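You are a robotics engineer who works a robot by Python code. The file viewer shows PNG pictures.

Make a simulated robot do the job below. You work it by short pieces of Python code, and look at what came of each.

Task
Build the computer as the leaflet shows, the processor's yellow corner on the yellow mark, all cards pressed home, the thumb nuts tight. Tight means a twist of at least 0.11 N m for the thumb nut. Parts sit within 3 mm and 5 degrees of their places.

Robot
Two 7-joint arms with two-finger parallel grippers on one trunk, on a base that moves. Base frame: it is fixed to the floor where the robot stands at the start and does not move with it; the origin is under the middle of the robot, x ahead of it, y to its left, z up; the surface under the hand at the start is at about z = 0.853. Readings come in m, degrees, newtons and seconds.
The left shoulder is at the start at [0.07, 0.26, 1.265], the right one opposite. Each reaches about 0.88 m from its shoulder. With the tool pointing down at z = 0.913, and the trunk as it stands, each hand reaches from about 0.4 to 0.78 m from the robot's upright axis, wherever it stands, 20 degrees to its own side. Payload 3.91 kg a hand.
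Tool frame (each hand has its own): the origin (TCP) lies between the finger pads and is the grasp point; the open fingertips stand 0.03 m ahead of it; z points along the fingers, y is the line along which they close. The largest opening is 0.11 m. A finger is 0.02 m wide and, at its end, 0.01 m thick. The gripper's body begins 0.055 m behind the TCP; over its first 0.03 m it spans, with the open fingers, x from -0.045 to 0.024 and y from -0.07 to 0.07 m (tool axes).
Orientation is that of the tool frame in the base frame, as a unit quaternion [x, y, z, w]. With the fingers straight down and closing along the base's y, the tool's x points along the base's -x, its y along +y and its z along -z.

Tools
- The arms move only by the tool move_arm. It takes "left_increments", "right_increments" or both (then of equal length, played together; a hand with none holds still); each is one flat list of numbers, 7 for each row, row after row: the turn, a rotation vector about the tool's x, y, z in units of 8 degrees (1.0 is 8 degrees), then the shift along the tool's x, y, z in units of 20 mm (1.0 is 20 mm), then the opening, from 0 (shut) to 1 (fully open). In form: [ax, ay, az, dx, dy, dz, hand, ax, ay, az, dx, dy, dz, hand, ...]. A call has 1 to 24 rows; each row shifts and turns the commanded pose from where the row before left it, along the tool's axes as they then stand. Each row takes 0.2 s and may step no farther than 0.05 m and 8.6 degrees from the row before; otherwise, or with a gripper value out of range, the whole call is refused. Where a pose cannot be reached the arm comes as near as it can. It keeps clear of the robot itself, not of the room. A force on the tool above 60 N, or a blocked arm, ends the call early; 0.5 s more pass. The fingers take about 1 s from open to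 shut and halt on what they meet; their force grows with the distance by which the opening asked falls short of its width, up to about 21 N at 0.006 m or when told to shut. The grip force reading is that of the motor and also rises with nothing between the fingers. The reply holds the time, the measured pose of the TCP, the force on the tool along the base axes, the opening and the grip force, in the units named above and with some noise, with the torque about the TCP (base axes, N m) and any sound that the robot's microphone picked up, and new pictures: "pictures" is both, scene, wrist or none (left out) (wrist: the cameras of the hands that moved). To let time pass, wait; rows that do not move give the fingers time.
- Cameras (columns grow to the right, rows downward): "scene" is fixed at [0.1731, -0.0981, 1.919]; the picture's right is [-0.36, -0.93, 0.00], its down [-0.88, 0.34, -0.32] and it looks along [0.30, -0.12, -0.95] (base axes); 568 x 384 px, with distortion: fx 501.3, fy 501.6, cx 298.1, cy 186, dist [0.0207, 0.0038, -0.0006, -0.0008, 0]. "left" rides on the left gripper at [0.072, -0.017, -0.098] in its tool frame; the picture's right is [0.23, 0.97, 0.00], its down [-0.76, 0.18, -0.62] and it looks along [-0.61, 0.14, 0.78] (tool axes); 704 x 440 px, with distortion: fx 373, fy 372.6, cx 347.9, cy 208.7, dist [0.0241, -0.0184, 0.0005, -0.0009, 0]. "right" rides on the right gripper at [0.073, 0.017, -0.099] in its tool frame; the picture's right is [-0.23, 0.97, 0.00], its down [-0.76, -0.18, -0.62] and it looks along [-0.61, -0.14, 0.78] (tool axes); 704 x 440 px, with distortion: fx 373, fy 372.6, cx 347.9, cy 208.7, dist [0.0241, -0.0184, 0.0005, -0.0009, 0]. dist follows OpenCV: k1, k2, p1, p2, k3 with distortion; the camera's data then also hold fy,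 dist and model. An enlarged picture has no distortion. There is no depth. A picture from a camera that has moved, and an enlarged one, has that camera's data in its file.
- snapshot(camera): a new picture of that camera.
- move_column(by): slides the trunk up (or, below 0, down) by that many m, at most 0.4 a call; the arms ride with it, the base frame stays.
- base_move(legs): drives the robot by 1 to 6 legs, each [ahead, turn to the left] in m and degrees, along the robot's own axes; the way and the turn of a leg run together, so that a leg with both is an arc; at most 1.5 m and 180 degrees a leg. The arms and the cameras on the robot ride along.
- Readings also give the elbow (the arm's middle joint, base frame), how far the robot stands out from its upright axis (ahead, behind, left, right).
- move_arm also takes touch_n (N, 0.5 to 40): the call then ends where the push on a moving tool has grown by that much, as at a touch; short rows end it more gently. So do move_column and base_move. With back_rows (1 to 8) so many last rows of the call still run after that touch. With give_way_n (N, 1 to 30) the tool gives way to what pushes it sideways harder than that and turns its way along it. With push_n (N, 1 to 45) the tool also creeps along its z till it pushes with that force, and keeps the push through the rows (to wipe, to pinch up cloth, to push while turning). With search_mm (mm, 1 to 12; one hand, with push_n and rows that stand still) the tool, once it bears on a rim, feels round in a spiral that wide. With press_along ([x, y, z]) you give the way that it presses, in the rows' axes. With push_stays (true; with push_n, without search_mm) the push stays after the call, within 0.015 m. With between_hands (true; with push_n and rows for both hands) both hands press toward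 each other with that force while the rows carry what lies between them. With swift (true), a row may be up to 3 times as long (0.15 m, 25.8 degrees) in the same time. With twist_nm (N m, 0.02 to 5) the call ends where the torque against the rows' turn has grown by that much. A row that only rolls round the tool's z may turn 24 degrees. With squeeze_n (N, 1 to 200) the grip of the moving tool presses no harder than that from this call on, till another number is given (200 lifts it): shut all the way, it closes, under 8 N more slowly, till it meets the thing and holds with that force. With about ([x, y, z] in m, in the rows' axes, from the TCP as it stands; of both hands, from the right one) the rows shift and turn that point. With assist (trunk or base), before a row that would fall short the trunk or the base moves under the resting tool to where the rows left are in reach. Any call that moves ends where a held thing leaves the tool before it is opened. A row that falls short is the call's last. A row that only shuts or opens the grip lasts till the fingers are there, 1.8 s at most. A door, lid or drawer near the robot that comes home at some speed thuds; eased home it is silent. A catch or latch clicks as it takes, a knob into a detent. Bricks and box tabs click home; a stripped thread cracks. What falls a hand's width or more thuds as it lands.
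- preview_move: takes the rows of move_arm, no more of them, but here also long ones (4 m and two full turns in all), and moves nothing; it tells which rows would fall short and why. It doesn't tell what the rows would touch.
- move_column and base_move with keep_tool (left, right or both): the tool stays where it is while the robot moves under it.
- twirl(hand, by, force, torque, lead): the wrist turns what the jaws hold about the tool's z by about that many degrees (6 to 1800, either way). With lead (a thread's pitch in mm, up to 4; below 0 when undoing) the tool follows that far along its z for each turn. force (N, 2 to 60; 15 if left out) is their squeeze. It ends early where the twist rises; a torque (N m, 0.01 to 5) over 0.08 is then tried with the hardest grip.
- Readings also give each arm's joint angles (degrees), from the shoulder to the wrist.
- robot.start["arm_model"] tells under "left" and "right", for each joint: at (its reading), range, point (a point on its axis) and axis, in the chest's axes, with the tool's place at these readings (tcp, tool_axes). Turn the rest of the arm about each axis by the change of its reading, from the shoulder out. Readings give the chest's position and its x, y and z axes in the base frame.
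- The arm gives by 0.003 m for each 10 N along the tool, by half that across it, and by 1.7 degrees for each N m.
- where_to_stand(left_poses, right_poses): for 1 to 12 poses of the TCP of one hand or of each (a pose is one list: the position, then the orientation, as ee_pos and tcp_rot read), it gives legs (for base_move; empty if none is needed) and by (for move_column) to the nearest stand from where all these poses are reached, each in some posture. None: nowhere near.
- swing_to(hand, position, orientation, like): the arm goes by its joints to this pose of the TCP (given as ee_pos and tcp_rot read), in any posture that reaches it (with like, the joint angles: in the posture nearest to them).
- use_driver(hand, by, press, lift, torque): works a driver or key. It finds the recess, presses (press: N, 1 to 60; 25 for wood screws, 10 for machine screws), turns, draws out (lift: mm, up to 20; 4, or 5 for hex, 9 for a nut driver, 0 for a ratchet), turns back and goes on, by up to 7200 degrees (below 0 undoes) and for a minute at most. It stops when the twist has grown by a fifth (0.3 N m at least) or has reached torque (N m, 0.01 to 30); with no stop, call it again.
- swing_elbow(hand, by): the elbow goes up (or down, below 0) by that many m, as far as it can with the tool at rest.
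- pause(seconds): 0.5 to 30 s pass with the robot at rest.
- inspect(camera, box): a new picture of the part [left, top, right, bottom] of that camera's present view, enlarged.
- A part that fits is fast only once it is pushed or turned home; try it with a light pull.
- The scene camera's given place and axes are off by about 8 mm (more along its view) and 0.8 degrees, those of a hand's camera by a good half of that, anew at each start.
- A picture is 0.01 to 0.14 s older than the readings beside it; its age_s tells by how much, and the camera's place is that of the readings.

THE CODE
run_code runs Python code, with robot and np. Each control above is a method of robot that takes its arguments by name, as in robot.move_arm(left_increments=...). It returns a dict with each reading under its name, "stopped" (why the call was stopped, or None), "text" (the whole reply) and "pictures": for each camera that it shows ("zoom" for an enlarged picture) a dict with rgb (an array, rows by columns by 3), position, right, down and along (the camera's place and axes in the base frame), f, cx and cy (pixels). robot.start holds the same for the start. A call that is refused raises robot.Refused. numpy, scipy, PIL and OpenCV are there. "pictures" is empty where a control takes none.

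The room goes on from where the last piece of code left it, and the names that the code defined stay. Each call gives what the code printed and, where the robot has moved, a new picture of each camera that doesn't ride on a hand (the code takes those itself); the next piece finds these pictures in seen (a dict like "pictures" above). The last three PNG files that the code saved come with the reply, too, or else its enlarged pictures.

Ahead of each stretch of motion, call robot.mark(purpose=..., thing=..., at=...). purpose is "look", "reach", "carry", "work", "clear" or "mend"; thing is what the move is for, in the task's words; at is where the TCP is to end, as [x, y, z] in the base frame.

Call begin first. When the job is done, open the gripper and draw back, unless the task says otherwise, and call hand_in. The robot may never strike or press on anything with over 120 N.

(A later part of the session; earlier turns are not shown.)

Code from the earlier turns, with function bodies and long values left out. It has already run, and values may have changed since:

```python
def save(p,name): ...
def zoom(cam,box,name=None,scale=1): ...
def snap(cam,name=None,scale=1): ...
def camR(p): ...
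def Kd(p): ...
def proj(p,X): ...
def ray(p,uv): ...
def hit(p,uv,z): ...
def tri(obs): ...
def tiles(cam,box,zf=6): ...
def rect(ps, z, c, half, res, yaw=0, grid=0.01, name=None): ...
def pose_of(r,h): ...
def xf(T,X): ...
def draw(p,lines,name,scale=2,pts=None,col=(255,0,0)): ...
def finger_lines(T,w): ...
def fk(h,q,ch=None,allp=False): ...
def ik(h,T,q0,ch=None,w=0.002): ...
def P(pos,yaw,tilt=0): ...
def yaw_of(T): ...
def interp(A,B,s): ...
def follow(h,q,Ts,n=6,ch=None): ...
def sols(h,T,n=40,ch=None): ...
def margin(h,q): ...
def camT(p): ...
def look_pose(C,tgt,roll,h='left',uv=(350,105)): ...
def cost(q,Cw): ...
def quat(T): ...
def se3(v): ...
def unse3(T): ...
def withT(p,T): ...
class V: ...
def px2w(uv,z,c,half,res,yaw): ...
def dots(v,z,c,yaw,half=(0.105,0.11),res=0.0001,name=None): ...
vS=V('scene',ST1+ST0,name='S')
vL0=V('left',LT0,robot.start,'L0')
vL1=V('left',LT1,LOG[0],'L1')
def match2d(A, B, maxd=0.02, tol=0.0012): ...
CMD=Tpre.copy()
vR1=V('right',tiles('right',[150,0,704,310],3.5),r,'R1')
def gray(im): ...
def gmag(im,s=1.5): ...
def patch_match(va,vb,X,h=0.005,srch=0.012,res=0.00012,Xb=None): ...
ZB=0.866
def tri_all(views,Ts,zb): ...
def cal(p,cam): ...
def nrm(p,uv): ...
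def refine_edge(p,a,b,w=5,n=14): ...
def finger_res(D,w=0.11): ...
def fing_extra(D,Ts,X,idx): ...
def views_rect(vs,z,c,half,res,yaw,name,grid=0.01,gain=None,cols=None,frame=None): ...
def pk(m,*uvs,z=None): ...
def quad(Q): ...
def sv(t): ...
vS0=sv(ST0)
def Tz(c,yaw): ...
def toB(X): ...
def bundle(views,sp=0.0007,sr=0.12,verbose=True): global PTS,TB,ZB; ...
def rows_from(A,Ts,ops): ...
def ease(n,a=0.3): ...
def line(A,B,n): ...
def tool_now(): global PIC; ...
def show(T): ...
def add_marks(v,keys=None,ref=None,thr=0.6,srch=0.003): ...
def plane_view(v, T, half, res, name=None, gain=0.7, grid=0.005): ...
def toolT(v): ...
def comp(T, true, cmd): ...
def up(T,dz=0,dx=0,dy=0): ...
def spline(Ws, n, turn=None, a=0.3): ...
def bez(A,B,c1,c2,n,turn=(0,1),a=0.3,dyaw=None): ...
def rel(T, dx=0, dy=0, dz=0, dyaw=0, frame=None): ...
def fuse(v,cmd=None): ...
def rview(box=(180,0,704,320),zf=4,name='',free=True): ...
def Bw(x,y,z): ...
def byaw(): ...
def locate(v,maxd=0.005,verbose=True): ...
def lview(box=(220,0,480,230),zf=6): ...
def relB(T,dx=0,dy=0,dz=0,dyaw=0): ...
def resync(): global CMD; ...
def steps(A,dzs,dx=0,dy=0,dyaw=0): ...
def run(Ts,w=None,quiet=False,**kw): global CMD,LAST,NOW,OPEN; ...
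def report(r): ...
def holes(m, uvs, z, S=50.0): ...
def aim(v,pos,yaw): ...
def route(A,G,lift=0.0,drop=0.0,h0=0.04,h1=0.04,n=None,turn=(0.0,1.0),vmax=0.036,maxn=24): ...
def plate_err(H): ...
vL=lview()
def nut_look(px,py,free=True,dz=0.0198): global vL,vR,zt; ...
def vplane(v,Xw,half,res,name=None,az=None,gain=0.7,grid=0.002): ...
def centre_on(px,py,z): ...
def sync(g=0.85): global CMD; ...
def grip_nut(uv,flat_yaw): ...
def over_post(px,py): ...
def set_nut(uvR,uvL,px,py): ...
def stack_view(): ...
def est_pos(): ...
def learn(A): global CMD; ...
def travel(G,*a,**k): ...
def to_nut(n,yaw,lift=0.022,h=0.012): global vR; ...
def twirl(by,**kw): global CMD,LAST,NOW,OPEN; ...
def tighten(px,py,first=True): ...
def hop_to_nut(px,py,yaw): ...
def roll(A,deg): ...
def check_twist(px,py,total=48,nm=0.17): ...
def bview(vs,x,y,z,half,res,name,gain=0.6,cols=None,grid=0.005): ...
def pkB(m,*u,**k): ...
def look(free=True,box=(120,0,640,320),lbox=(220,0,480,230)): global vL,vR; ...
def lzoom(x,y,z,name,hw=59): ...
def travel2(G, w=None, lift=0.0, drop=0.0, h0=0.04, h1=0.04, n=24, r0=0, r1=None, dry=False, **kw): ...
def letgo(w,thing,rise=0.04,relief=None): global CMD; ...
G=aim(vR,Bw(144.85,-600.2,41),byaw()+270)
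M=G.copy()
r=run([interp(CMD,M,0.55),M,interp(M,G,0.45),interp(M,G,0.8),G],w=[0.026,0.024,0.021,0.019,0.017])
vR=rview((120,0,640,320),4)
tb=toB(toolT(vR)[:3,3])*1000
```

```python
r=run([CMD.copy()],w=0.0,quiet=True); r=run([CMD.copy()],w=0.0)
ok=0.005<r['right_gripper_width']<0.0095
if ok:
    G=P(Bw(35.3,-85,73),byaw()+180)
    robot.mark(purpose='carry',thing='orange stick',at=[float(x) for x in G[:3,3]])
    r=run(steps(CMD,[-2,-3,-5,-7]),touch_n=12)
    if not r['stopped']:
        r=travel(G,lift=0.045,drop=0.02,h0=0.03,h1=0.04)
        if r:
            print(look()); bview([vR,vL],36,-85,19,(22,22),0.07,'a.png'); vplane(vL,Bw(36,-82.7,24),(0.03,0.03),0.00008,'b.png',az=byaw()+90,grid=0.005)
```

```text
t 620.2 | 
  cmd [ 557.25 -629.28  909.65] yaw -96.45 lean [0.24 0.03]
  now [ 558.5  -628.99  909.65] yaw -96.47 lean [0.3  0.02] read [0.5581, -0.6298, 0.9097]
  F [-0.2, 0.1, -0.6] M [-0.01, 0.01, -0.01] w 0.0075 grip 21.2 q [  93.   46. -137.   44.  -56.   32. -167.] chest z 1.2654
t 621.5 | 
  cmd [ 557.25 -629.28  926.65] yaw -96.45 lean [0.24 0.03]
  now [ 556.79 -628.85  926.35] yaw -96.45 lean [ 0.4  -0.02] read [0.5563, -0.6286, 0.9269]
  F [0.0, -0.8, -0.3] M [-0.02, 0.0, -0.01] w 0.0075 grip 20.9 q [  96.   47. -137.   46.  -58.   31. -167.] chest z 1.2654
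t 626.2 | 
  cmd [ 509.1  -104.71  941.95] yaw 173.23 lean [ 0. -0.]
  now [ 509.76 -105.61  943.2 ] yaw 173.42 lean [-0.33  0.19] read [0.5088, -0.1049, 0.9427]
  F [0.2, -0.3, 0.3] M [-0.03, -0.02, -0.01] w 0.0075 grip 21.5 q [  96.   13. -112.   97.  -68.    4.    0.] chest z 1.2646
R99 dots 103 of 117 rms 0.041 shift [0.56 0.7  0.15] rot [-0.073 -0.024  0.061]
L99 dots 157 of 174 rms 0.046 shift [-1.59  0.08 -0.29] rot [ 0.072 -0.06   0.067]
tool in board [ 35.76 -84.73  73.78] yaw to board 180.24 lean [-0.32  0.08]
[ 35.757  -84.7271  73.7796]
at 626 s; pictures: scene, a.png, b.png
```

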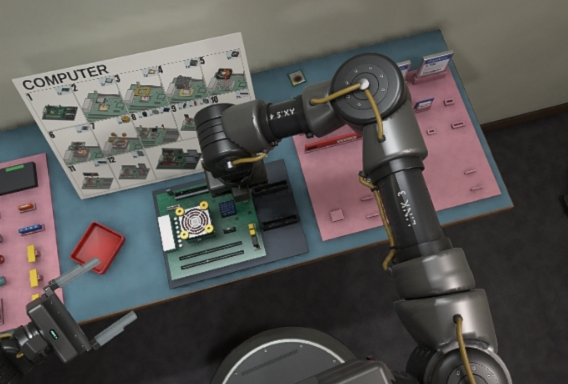

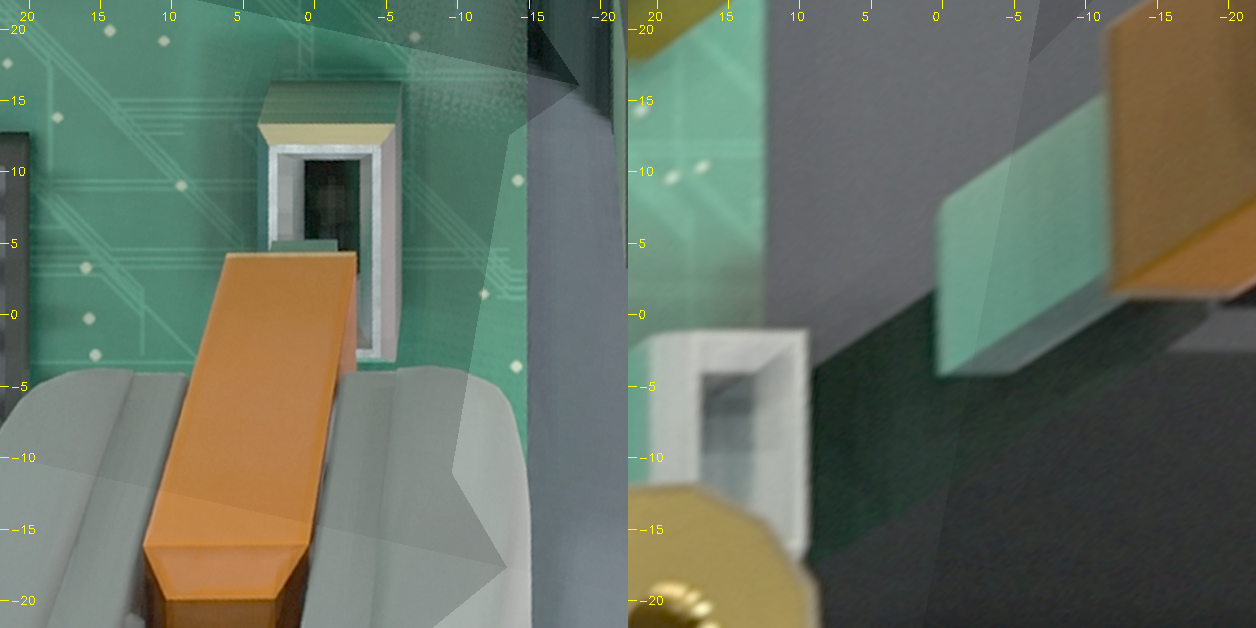

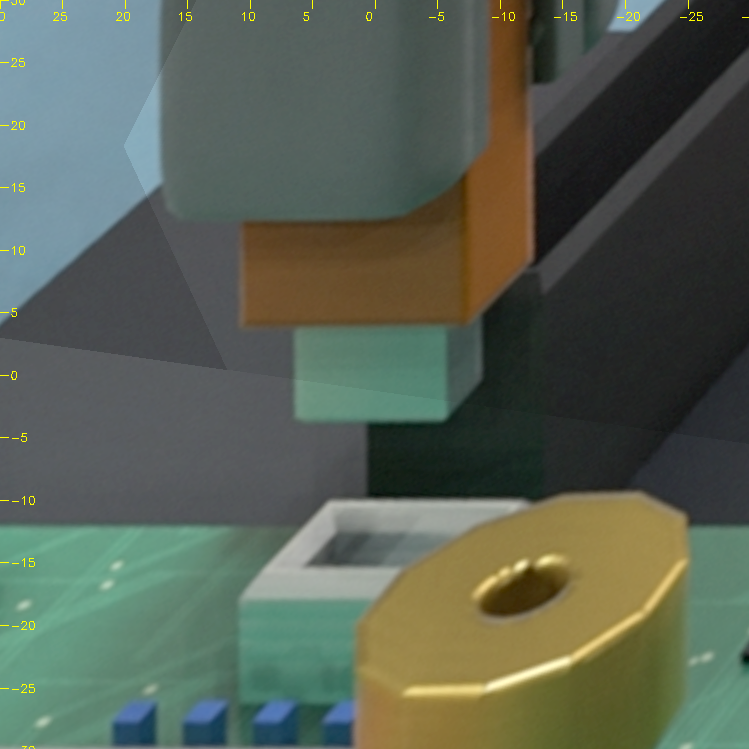

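```python
a=pkB('a',(226,254),(1107,27)); c=pkB('a',(273,240),(938,204)); print(a,c)
print('plug far -y',pkB('a',(337,240),z=ZB+c[2]/1000),'plug near +y',pkB('a',(938,375),z=ZB+c[2]/1000))
print('body far -y',pkB('a',(356,254),z=ZB+a[2]/1000),'body near +y',pkB('a',(1110,292),z=ZB+a[2]/1000))
print('socket',[pkB('a',u,z=ZB+0.0097) for u in [(269,144),(382,144)]])
```

```text
[ 45.1165 -80.2939  29.4456] [ 42.0264 -82.2675  20.6652]
plug far -y [ 41.9786 -86.7346  20.6652] plug near +y [ 30.1691 -82.2081  20.6652]
body far -y [ 45.1709 -88.7368  29.4456] body near +y [ 27.3791 -80.5619  29.4456]
socket [array([ 43.9769, -80.7352,   9.7   ]), array([ 43.9769, -89.1226,   9.7   ])]
at 626 s; pictures: none, as the robot has not moved
```

```python
robot.mark(purpose='work',thing='orange stick',at=[float(x) for x in relB(CMD,-0.1,-0.45,-20)[:3,3]])
r=run(steps(CMD,[3,4,3,2,2,2,2,1.5,1.2,1,1,1,1,1],dx=-0.1,dy=-0.45,dyaw=-0.2),touch_n=22)
print(look(free=False)); vplane(vL,Bw(36,-80.8,20),(0.03,0.03),0.00008,'b.png',az=byaw()+90,grid=0.005); bview([vR],36,-85,10,(22,22),0.07,'a.png')
```

```text
t 629.2 | heard: snap
  cmd [ 508.89 -105.31  916.67] yaw 173.04 lean [-0.1   0.02]
  now [ 509.24 -104.76  924.05] yaw 172.94 lean [0.06 0.05] read [0.5089, -0.1047, 0.9234]
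  F [-1.3, -2.4, 11.1] M [-0.14, 0.02, 0.0] w 0.0075 grip 21.0 q [  94.   12. -113.   95.  -67.    2.   -0.] chest z 1.2648
R100 dots 85 of 97 rms 0.047 shift [ 0.52  0.17 -0.64] rot [-0.023  0.042  0.063]
L100 dots 162 of 180 rms 0.047 shift [-0.47  0.51  0.03] rot [ 0.022 -0.011 -0.036]
tool in board [ 35.58 -84.93  53.99] yaw to board 179.77 lean [0.01 0.03]
[ 35.5844 -84.9256  53.9901]
at 629 s; pictures: scene, b.png, a.png
```

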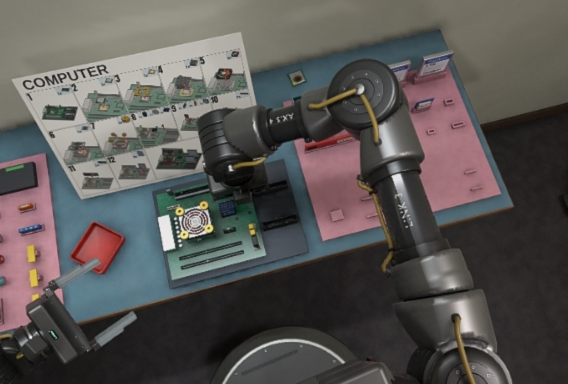

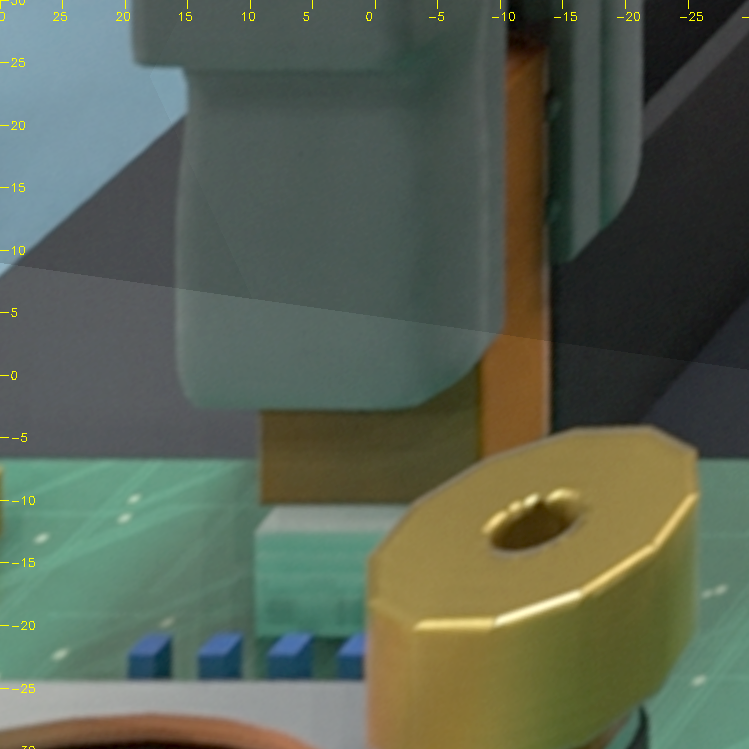

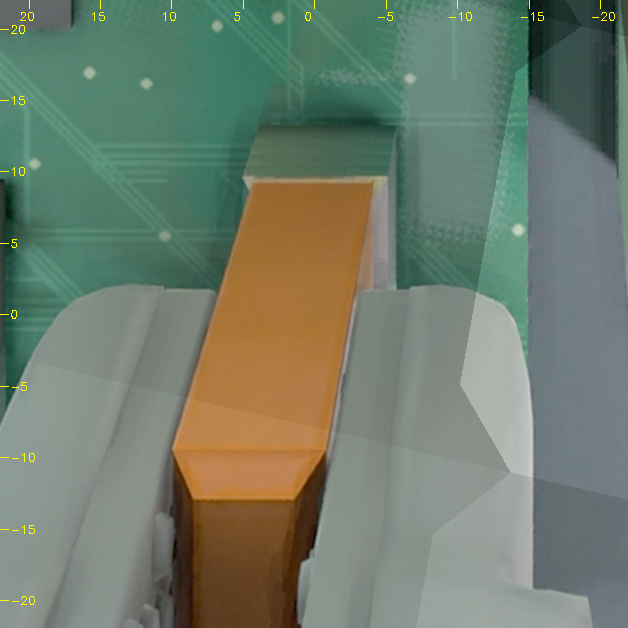

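```python
vSn=sv(tiles('scene',(140,160,310,300),6))
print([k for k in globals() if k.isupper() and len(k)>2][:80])
bview([vS,vL0,vL1],65,45,20,(45,60),0.25,'a.png',grid=0.01)
bview([vSn,vL],35,55,60,(45,50),0.15,'b.png',grid=0.01)
```

```text
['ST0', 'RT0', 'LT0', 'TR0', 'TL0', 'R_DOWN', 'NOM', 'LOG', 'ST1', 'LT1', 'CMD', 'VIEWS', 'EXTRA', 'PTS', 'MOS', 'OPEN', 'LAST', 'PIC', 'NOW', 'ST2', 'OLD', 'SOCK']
at 629 s; pictures: a.png, b.png
```

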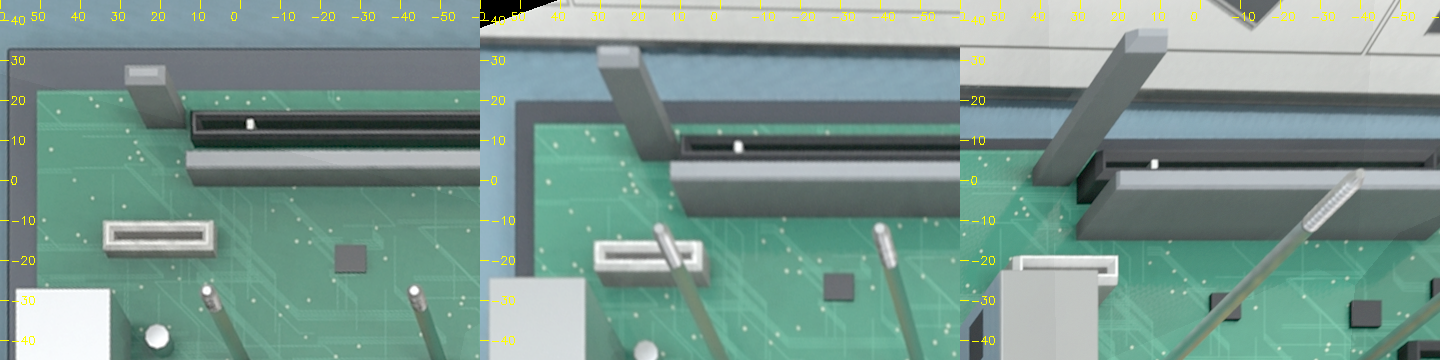

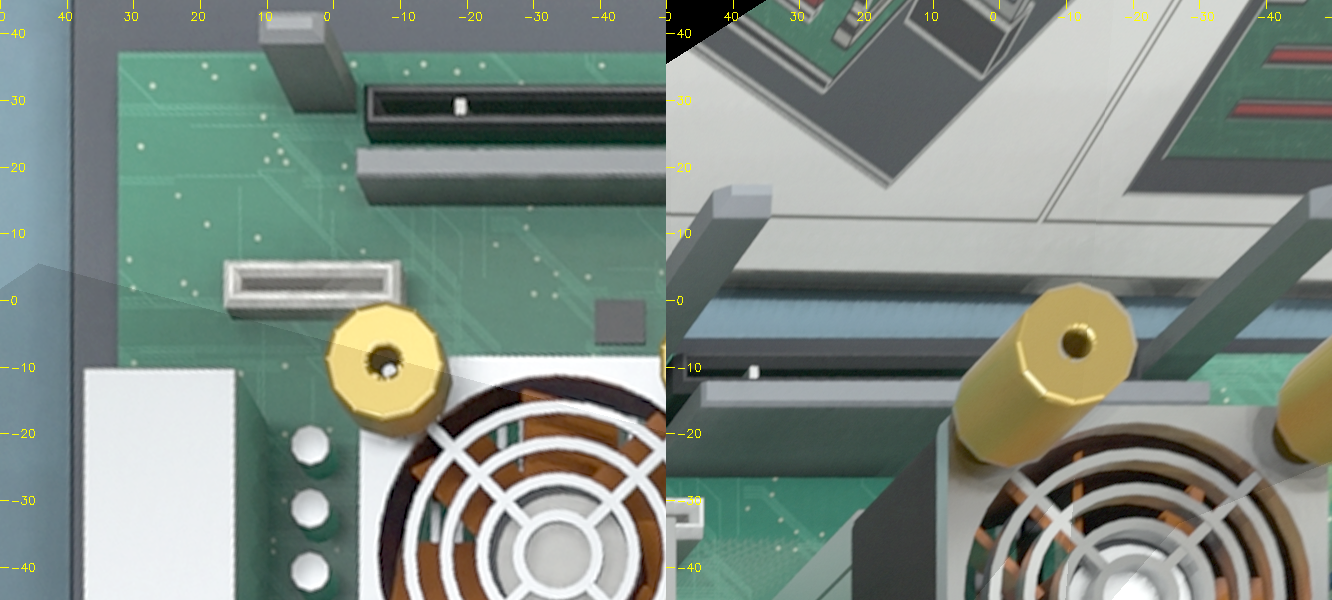

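```python
print('nut',pkB('b',(385,361),(1076,342)))
print('post top far-left',pkB('a',(125,66),(599,46),(1125,30)),'far-right',pkB('a',(165,66),(638,46),(1167,30)))
print('post base near-left',pkB('a',(146,128),(641,160),(1032,185)))
print('rail top far-left',pkB('a',(186,152),(670,162),(1116,171)), 'rail base near-left',pkB('a',(193,185),(687,217),(1076,240)))
print('key',pkB('a',(250,123),(738,146),(1154,163)))
print('io top far right',pkB('a',(110,289),(585,278),(1097,270)))
```

```text
nut [25.052  46.8706 62.9702]
   pick residual mm 0.37
post top far-left [90.1713 71.8403 29.5536] far-right [89.9493 62.0261 29.8308]
post base near-left [85.4449 72.0149  0.1504]
   pick residual mm 0.32
rail top far-left [74.8818 59.8969 12.9204] rail base near-left [70.7772 59.9961 -0.0351]
key [84.2405 44.5768  6.5255]
io top far right [35.7153 76.2076 26.6552]
at 629 s; pictures: none, as the robot has not moved
```

```python
r=letgo(0.02,'orange stick')
G=P(Bw(142.35,-528.8,79),byaw()+90)
robot.mark(purpose='reach',thing='WLAN card',at=[float(x) for x in G[:3,3]])
r=travel(G,w=0.024,lift=0.03,drop=0.015,h0=0.03,h1=0.04)
if r:
    vR=rview((120,0,640,320),4); print(toB(toolT(vR)[:3,3])*1000, yaw_of(toolT(vR))-byaw())
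    bview([vR,vR1],142.35,-528.8,37.7,(14,40),0.07,'a.png',cols=1)
    snap('right','b.png',1.5)
```

```text
t 630.8 | 
  cmd [ 508.89 -105.31  920.89] yaw 173.04 lean [-0.1   0.02]
  now [ 509.4  -103.92  922.68] yaw 172.91 lean [-0.09 -0.06] read [0.5093, -0.1044, 0.9233]
  F [1.0, -0.3, 0.6] M [-0.02, -0.04, 0.0] w 0.0199 grip 0.0 q [  94.   12. -113.   95.  -68.    2.   -0.] chest z 1.2633
t 634.9 | 
  cmd [ 563.13 -558.03  947.95] yaw 83.23 lean [-0. -0.]
  now [ 562.86 -556.57  949.03] yaw 83.30 lean [-0.02  0.35] read [0.5625, -0.5581, 0.9491]
  F [-0.1, 0.4, 0.1] M [0.01, 0.0, 0.03] w 0.0242 grip 0.1 q [  97.   50. -121.   60.  -70.   16.   19.] chest z 1.2633
[ 141.8809 -528.6642   79.9243] 90.06618877276031
at 635 s; pictures: scene, a.png, b.png
```

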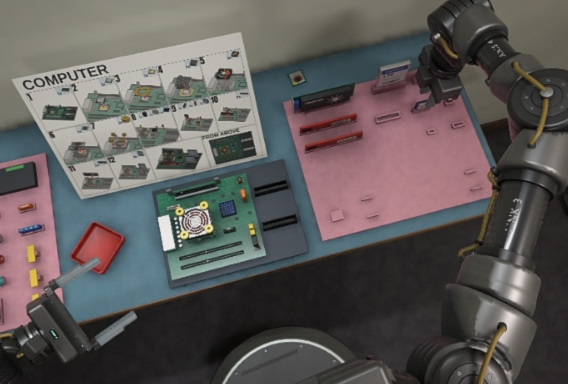

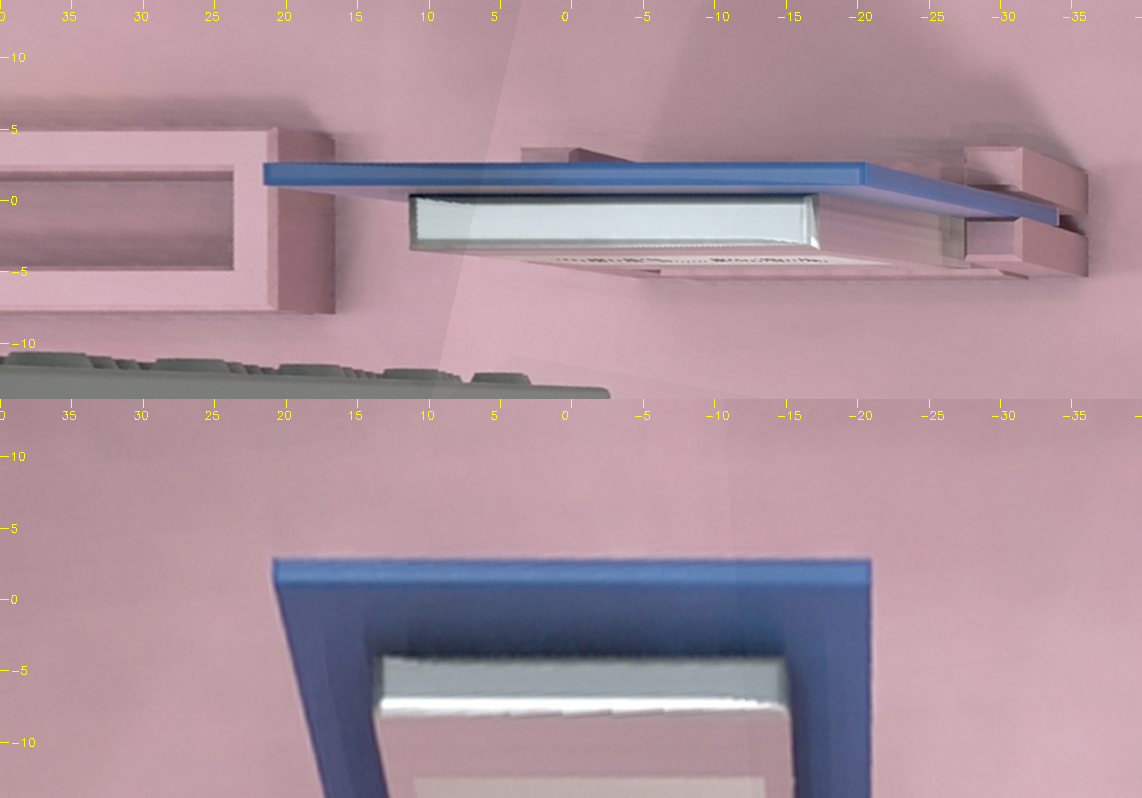

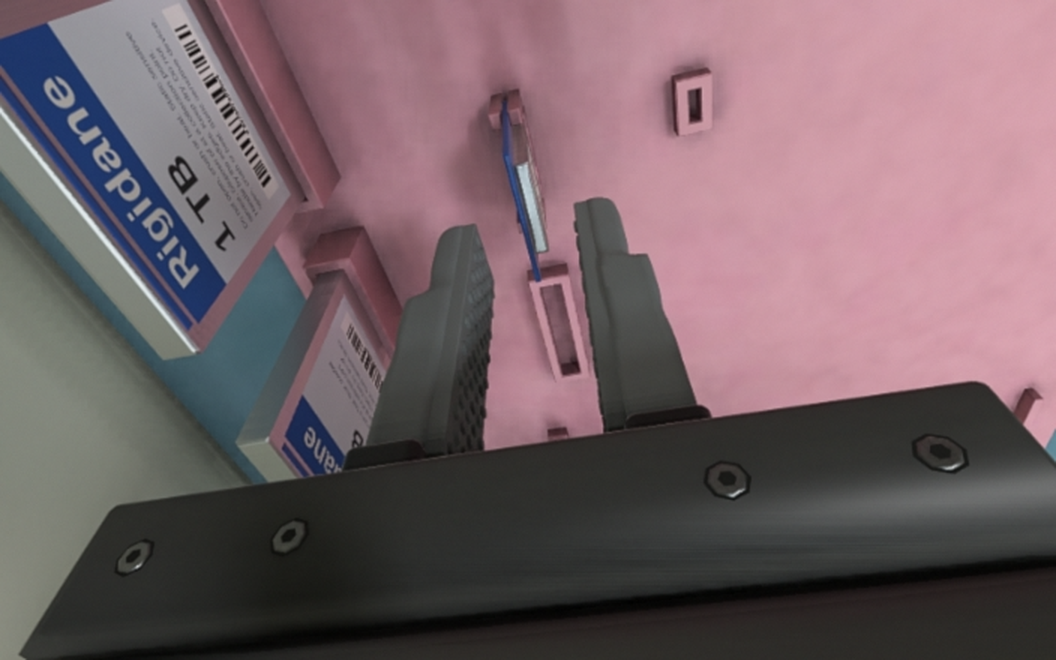

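```python
G=aim(vR,Bw(142.25,-528.5,45),byaw()+90)
M=G.copy(); M[2,3]=CMD[2,3]-0.010
r=run([interp(CMD,M,0.55),M,interp(M,G,0.45),interp(M,G,0.8),G],w=[0.022,0.02,0.018,0.016,0.014])
vR=rview((120,0,640,320),4); tb=toB(toolT(vR)[:3,3])*1000; print(tb, yaw_of(toolT(vR))-byaw())
bview([vR],tb[0],tb[1],37.7,(14,40),0.07,'a.png',cols=1)
```

```text
t 636.3 | 
  cmd [ 563.23 -557.79  913.59] yaw 83.15 lean [ 0.04 -0.4 ]
  now [ 562.2  -558.31  912.  ] yaw 83.19 lean [ 0.21 -0.16] read [0.5623, -0.5591, 0.9111]
  F [0.0, -0.3, 0.0] M [-0.04, -0.01, 0.02] w 0.0144 grip 0.0 q [  93.   49. -122.   59.  -64.   16.   20.] chest z 1.2667
[ 141.9232 -529.3362   43.1991] 89.95423506966398
at 636 s; pictures: scene, a.png
```

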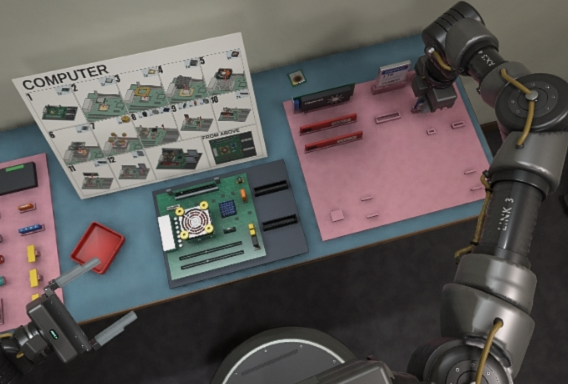

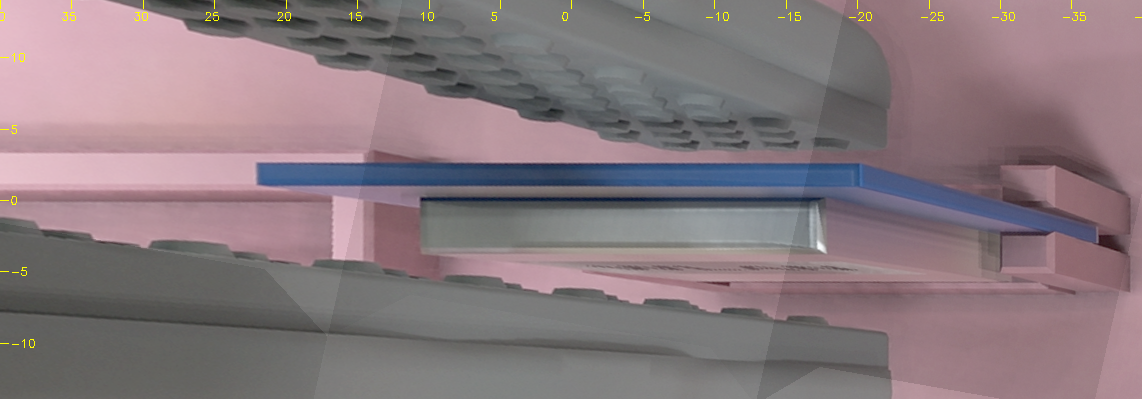

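```python
r=run([CMD.copy()],w=0.0,quiet=True); r=run([CMD.copy()],w=0.0)
ok=0.003<r['right_gripper_width']<0.0065
if ok:
    G=P(Bw(54.3,67.1,74),byaw()+90)
    robot.mark(purpose='carry',thing='WLAN card',at=[float(x) for x in G[:3,3]])
    r=run(steps(CMD,[-2,-4,-7,-10]),touch_n=12)
    if not r['stopped']:
        r=travel(G,lift=0.04,drop=0.045,h0=0.04,h1=0.04)
        if r:
            print(look(lbox=(160,0,480,230))); bview([vR,vL],56,68,17,(20,34),0.1,'a.png'); vplane(vL,Bw(55.2,68,30),(0.035,0.035),0.00008,'b.png',az=byaw()+180,grid=0.005)
```

```text
t 637.4 | 
  cmd [ 563.23 -557.79  913.59] yaw 83.15 lean [ 0.04 -0.4 ]
  now [ 563.35 -558.6   911.68] yaw 83.21 lean [ 0.43 -0.34] read [0.5642, -0.5592, 0.9122]
  F [1.3, 0.6, 1.9] M [0.0, -0.08, 0.02] w 0.0044 grip 21.6 q [  93.   49. -122.   59.  -64.   16.   20.] chest z 1.2667
t 638.9 | 
  cmd [ 563.23 -557.79  936.59] yaw 83.15 lean [ 0.04 -0.4 ]
  now [ 564.21 -557.7   935.47] yaw 83.23 lean [ 0.42 -0.34] read [0.5636, -0.5579, 0.9365]
  F [0.6, -0.1, -0.9] M [0.02, 0.01, -0.02] w 0.0048 grip 21.2 q [  96.   50. -122.   60.  -67.   16.   20.] chest z 1.2667
t 644.1 | 
  cmd [545.89  44.1  942.95] yaw 83.23 lean [ 0. -0.]
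  now [545.91  43.99 943.82] yaw 83.20 lean [-0.01  0.19] read [0.5434, 0.0435, 0.9431]
  F [-0.6, -0.4, 0.4] M [0.0, 0.0, -0.04] w 0.0048 grip 20.9 q [  96.  -12. -116.   66.  -67.   16.   87.] chest z 1.2645
R108 dots 33 of 47 rms 0.045 shift [ 1.13 -0.28  0.08] rot [-0.042  0.004  0.106]
L108 dots 155 of 174 rms 0.046 shift [-0.67  0.2   0.84] rot [0.043 0.049 0.067]
tool in board [53.51 66.22 74.3 ] yaw to board 90.07 lean [-0.03  0.14]
[53.5078 66.2243 74.3034]
at 644 s; pictures: scene, a.png, b.png
```

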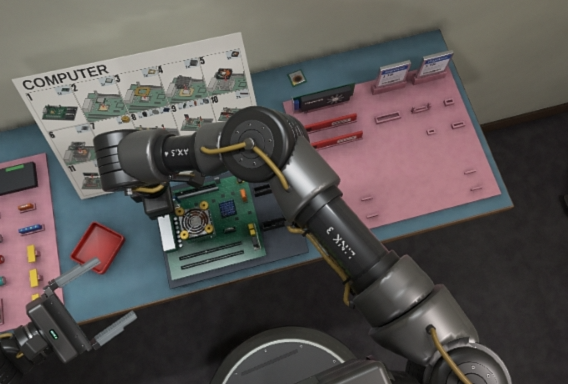

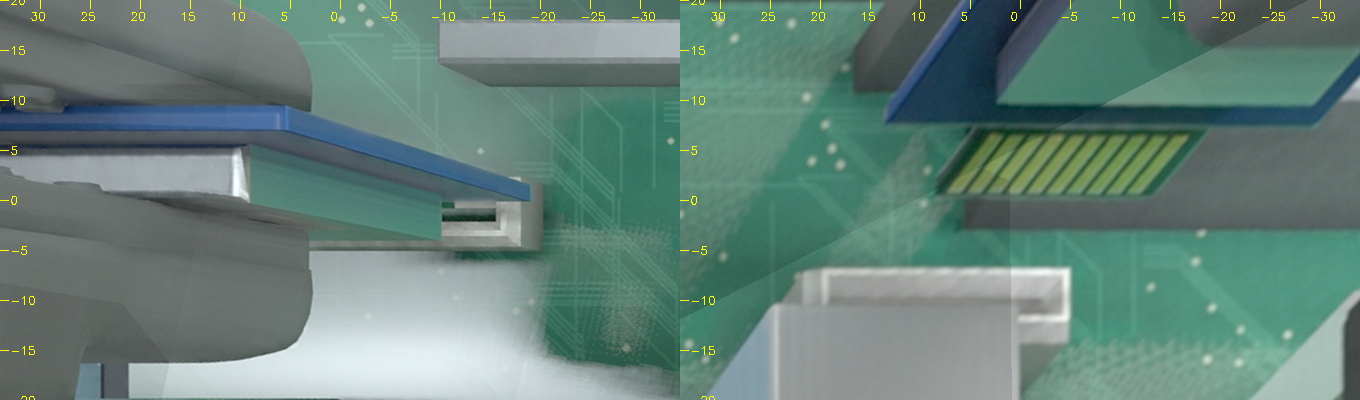

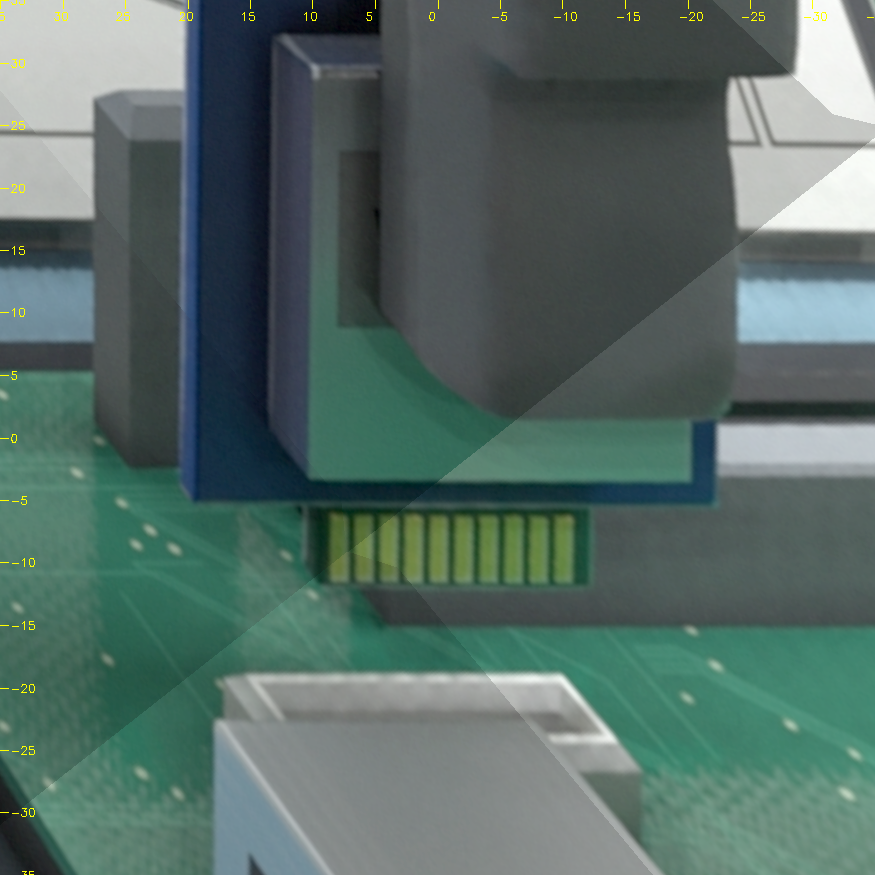

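```python
a=pkB('a',(530,200),(1319,126)); print('pcb low right front',a, 'low left front',pkB('a',(891,124),z=ZB+a[2]/1000))
b=pkB('a',(441,240),(1313,106)); print('can low right front',b, pkB('a',(1002,105),z=ZB+b[2]/1000))
c=pkB('a',(454,209),(1159,197)); print('tab',c, pkB('a',(941,196),z=ZB+c[2]/1000))
bview([vR,vL],56,68,7,(10,22),0.06,'c.png',cols=1)
```

```text
pcb low right front [54.9477 45.8144 25.0308] low left front [54.9468 87.0856 25.0308]
can low right front [50.6822 51.7883 30.7084] [50.6169 81.0144 30.7084]
tab [54.7321 55.6981 18.7365] [54.5827 77.275  18.7365]
at 644 s; pictures: c.png
```

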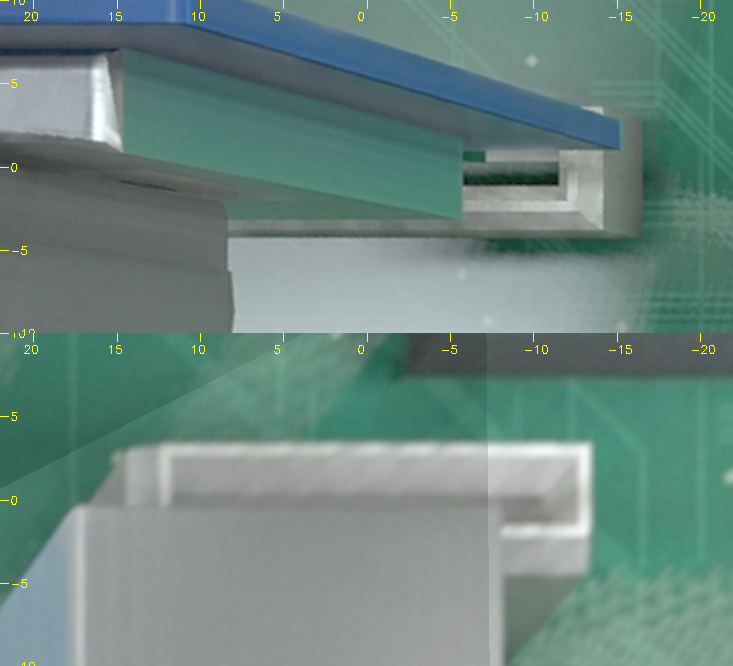

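```python
r=run([relB(CMD,0.25,0.8,-3.5),relB(CMD,0.45,1.5,-7),relB(CMD,0.45,1.5,-9.5)])
print(look(lbox=(160,0,480,230))); bview([vR,vL],56,68,15,(12,30),0.06,'a.png',cols=1)
```

```text
t 644.9 | 
  cmd [544.82  45.11 933.7 ] yaw 83.39 lean [-0.    0.02]
  now [545.89  45.71 933.33] yaw 83.28 lean [-0.19  0.18] read [0.5448, 0.0445, 0.9343]
  F [-0.6, 0.2, -1.0] M [-0.01, 0.04, 0.01] w 0.0048 grip 21.2 q [  95.  -12. -116.   65.  -66.   16.   86.] chest z 1.2645
R109 dots 30 of 45 rms 0.042 shift [ 0.64  0.33 -0.21] rot [-0.026 -0.067  0.032]
L109 dots 154 of 171 rms 0.045 shift [-0.7   0.13  0.87] rot [0.044 0.049 0.067]
tool in board [53.94 68.15 64.79] yaw to board 90.08 lean [-0.14  0.13]
[53.9442 68.1519 64.7944]
at 645 s; pictures: scene, a.png
```

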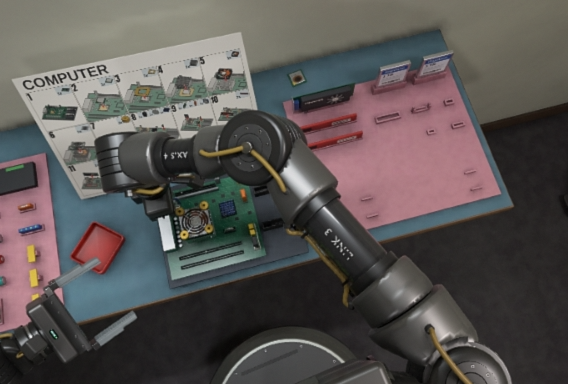

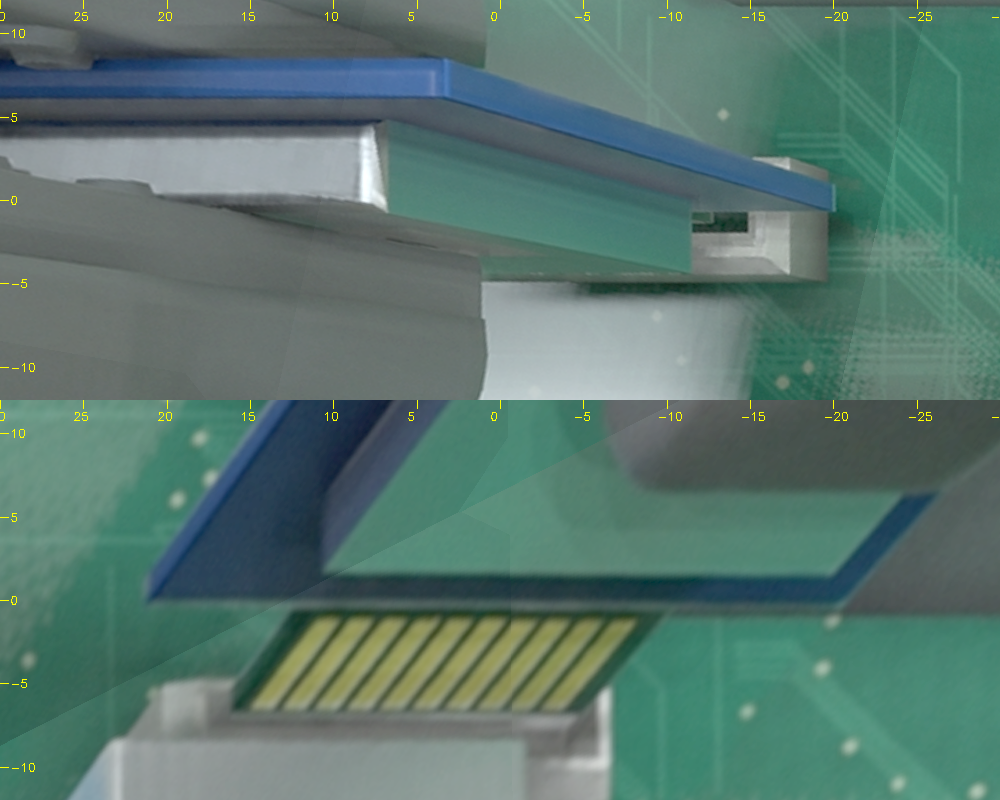

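```python
robot.mark(purpose='work',thing='WLAN card',at=[float(x) for x in relB(CMD,-0.05,-0.4,-9)[:3,3]])
r=run(steps(CMD,[1.2,1.5,1.5,1.5,1.5,1.5,1.2,1,1,1,1,1],dx=-0.05,dy=-0.4),touch_n=24)
print(look(free=False,lbox=(160,0,480,230))); bview([vR,vL],56,68,7,(12,30),0.06,'a.png',cols=1)
```

```text
t 647.5 | heard: snap
  cmd [544.73  44.72 918.8 ] yaw 83.39 lean [-0.    0.02]
  now [546.34  45.19 927.51] yaw 83.15 lean [0.15 0.2 ] read [0.5455, 0.0448, 0.9263]
  F [-1.7, -1.3, 16.3] M [-0.14, 0.08, 0.0] w 0.0048 grip 21.0 q [  94.  -13. -117.   64.  -66.   15.   86.] chest z 1.2643
R110 dots 30 of 43 rms 0.036 shift [-0.24  0.02 -0.52] rot [-0.102 -0.007  0.1  ]
L110 dots 153 of 169 rms 0.044 shift [-0.71  0.58  0.67] rot [ 0.125 -0.019 -0.046]
tool in board [53.64 67.69 56.94] yaw to board 90.02 lean [0.14 0.11]
[53.6415 67.6941 56.944 ]
at 648 s; pictures: scene, a.png
```

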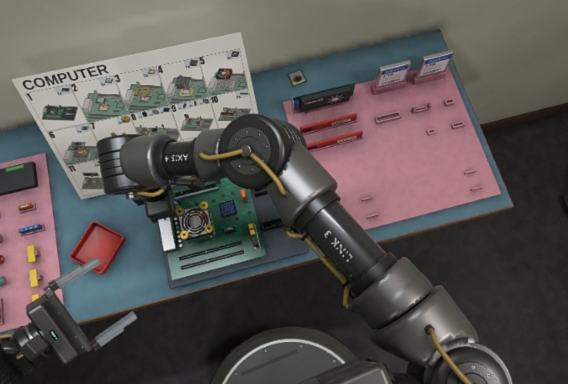

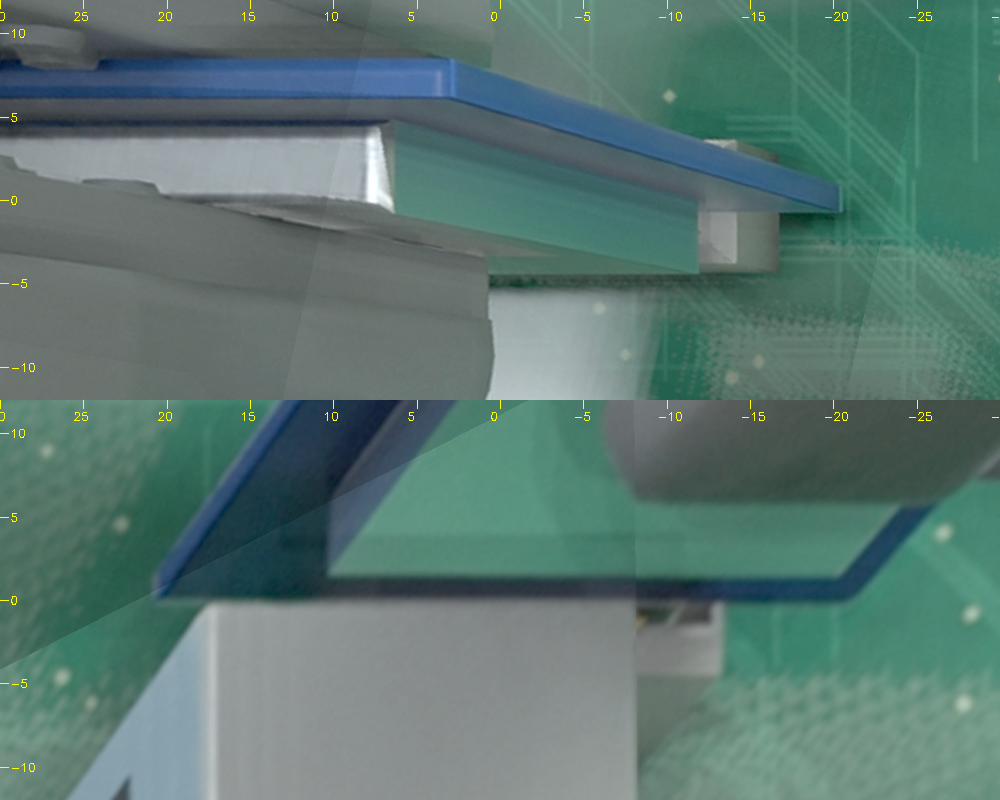

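```python
bview([vS,vL0,vL1],-66,10,7,(18,76),0.11,'a.png',cols=1,grid=0.01)
bview([vS,vL0,vL1],82,12,9,(18,76),0.11,'b.png',cols=1,grid=0.01)
```

```text
at 648 s; pictures: a.png, b.png
```

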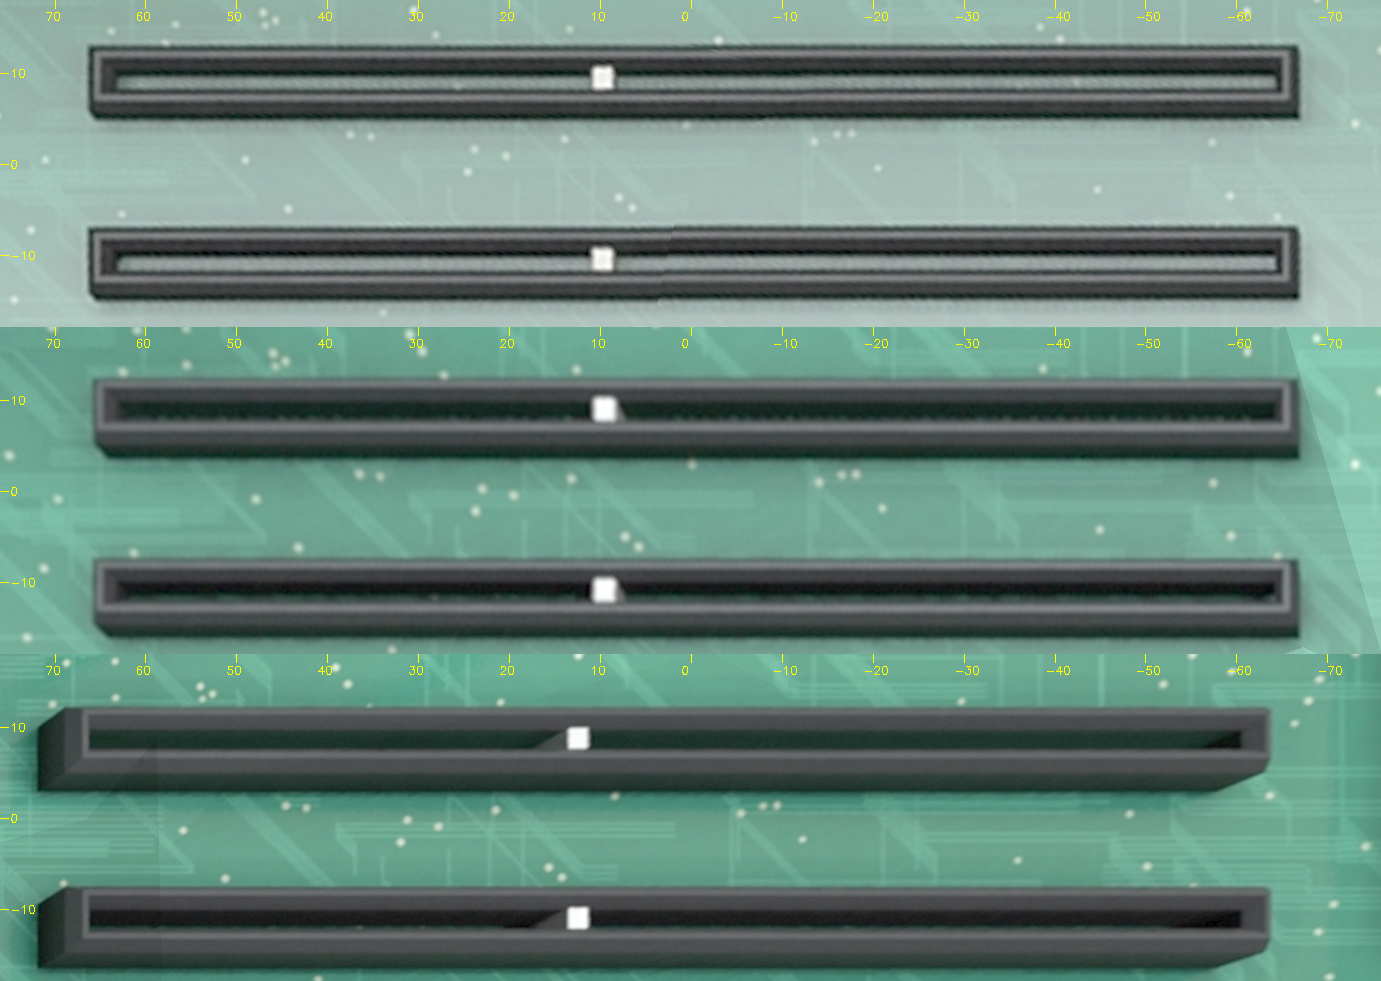

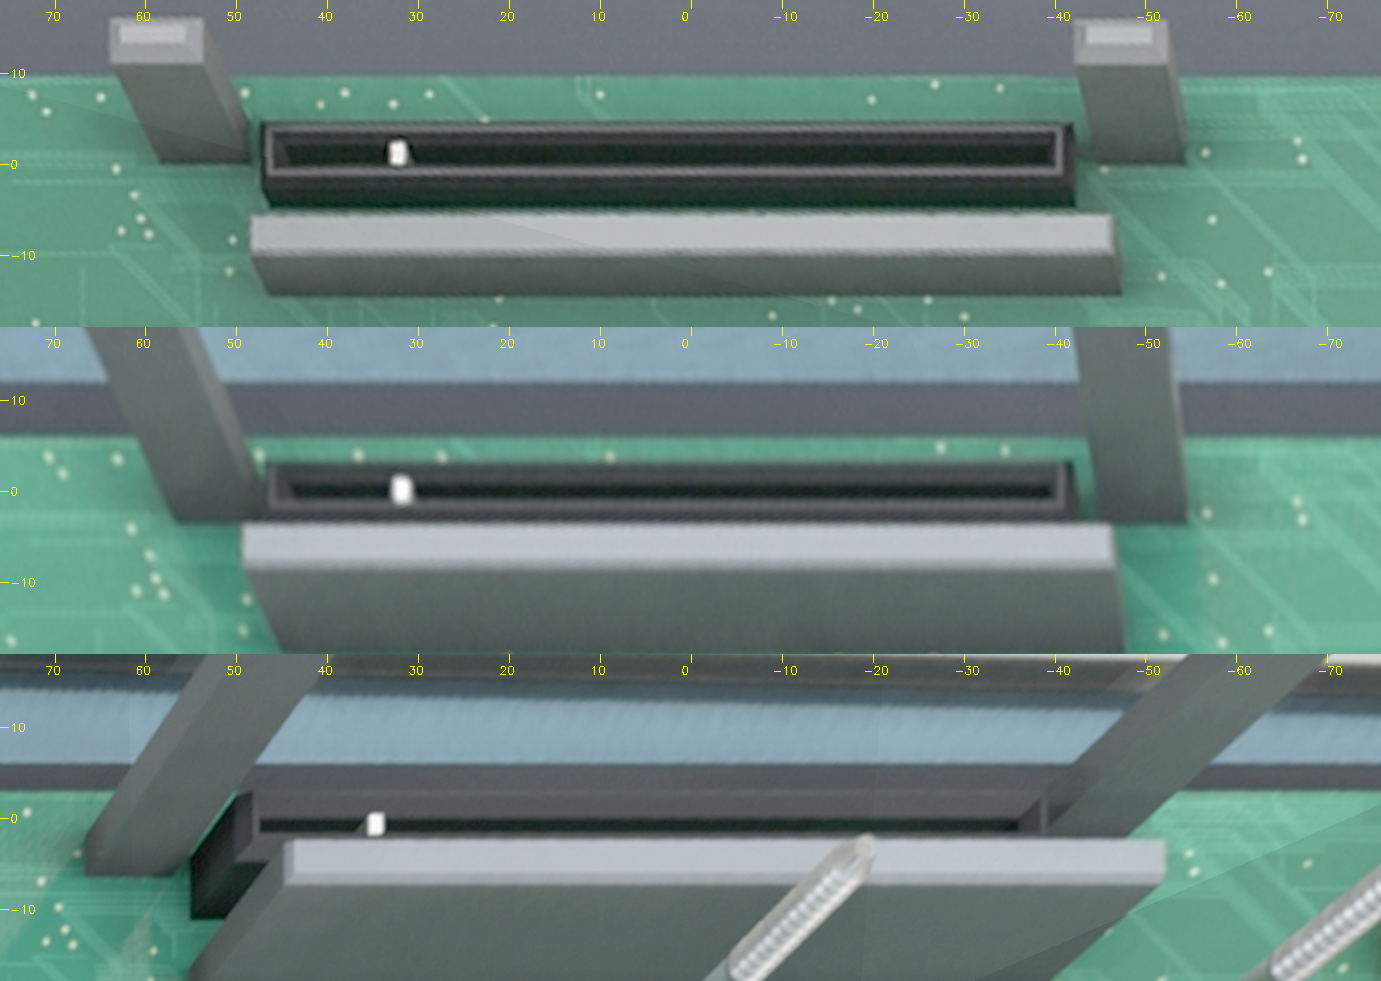

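```python
print('keys',pkB('a',(603,78),(604.5,409),(578,738)),pkB('a',(603,259),(604.5,590),(578,918)))
print('rim far-left',pkB('a',(96,51),(100,384),(84,710)),'near-left',pkB('a',(96,97),(100,427),(84,752)))
print('rim far-right',pkB('a',(1287,50),(1287,384),(1269,710)),'near-right',pkB('a',(1287,96),(1287,427),(1269,752)))
print('pcie key',pkB('b',(398,153),(401,490),(375,824)),'rim far-left',pkB('b',(269,129),(272,464),(255,793)),'far-right',pkB('b',(1060,129),(1060,464),(1045,793)))
print('rail top', pkB('b',(251,214),(243,524),(290,839)),pkB('b',(1111,214),(1113,524),(1165,841)), pkB('b',(251,252),(243,566),(290,882)))
print('posts base',pkB('b',(160,163),(175,521),(85,875)),pkB('b',(250,163),(262,521),(173,875)),pkB('b',(1096,164),(1098,521)),pkB('b',(1186,164),(1187,521)))
vplane(vS0,Bw(112,-309,2),(0.025,0.075),0.00011,'a.png',az=byaw()+180,grid=0.01)
vplane(vSn,Bw(112,-309,2),(0.025,0.075),0.00011,'b.png',az=byaw()+180,grid=0.01) if False else None
zoom('scene',(295,75,375,160),'b.png',2)
```

```text
keys [-55.9681  20.0411   4.5886] [-75.9575  20.0406   4.5784]
rim far-left [-53.3696  75.6515   5.4479] near-left [-58.2172  75.6657   5.5005]
rim far-right [-53.3392 -55.4952   5.4646] near-right [-58.1757 -55.4733   5.4905]
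pcie key [84.0335 44.6039  6.5625] rim far-left [86.3769 58.6666  7.3939] far-right [ 86.1867 -28.474    7.6509]
rail top [74.9065 59.7227 13.3078] [ 74.8117 -34.7584  13.3552] [70.5479 59.6993 13.1916]
posts base [85.4101 71.96    0.1835] [85.3049 62.0335  0.3277] [ 84.9297 -31.8897   1.0091] [ 84.9315 -41.8685   1.006 ]
at 648 s; pictures: a.png, b.png
```

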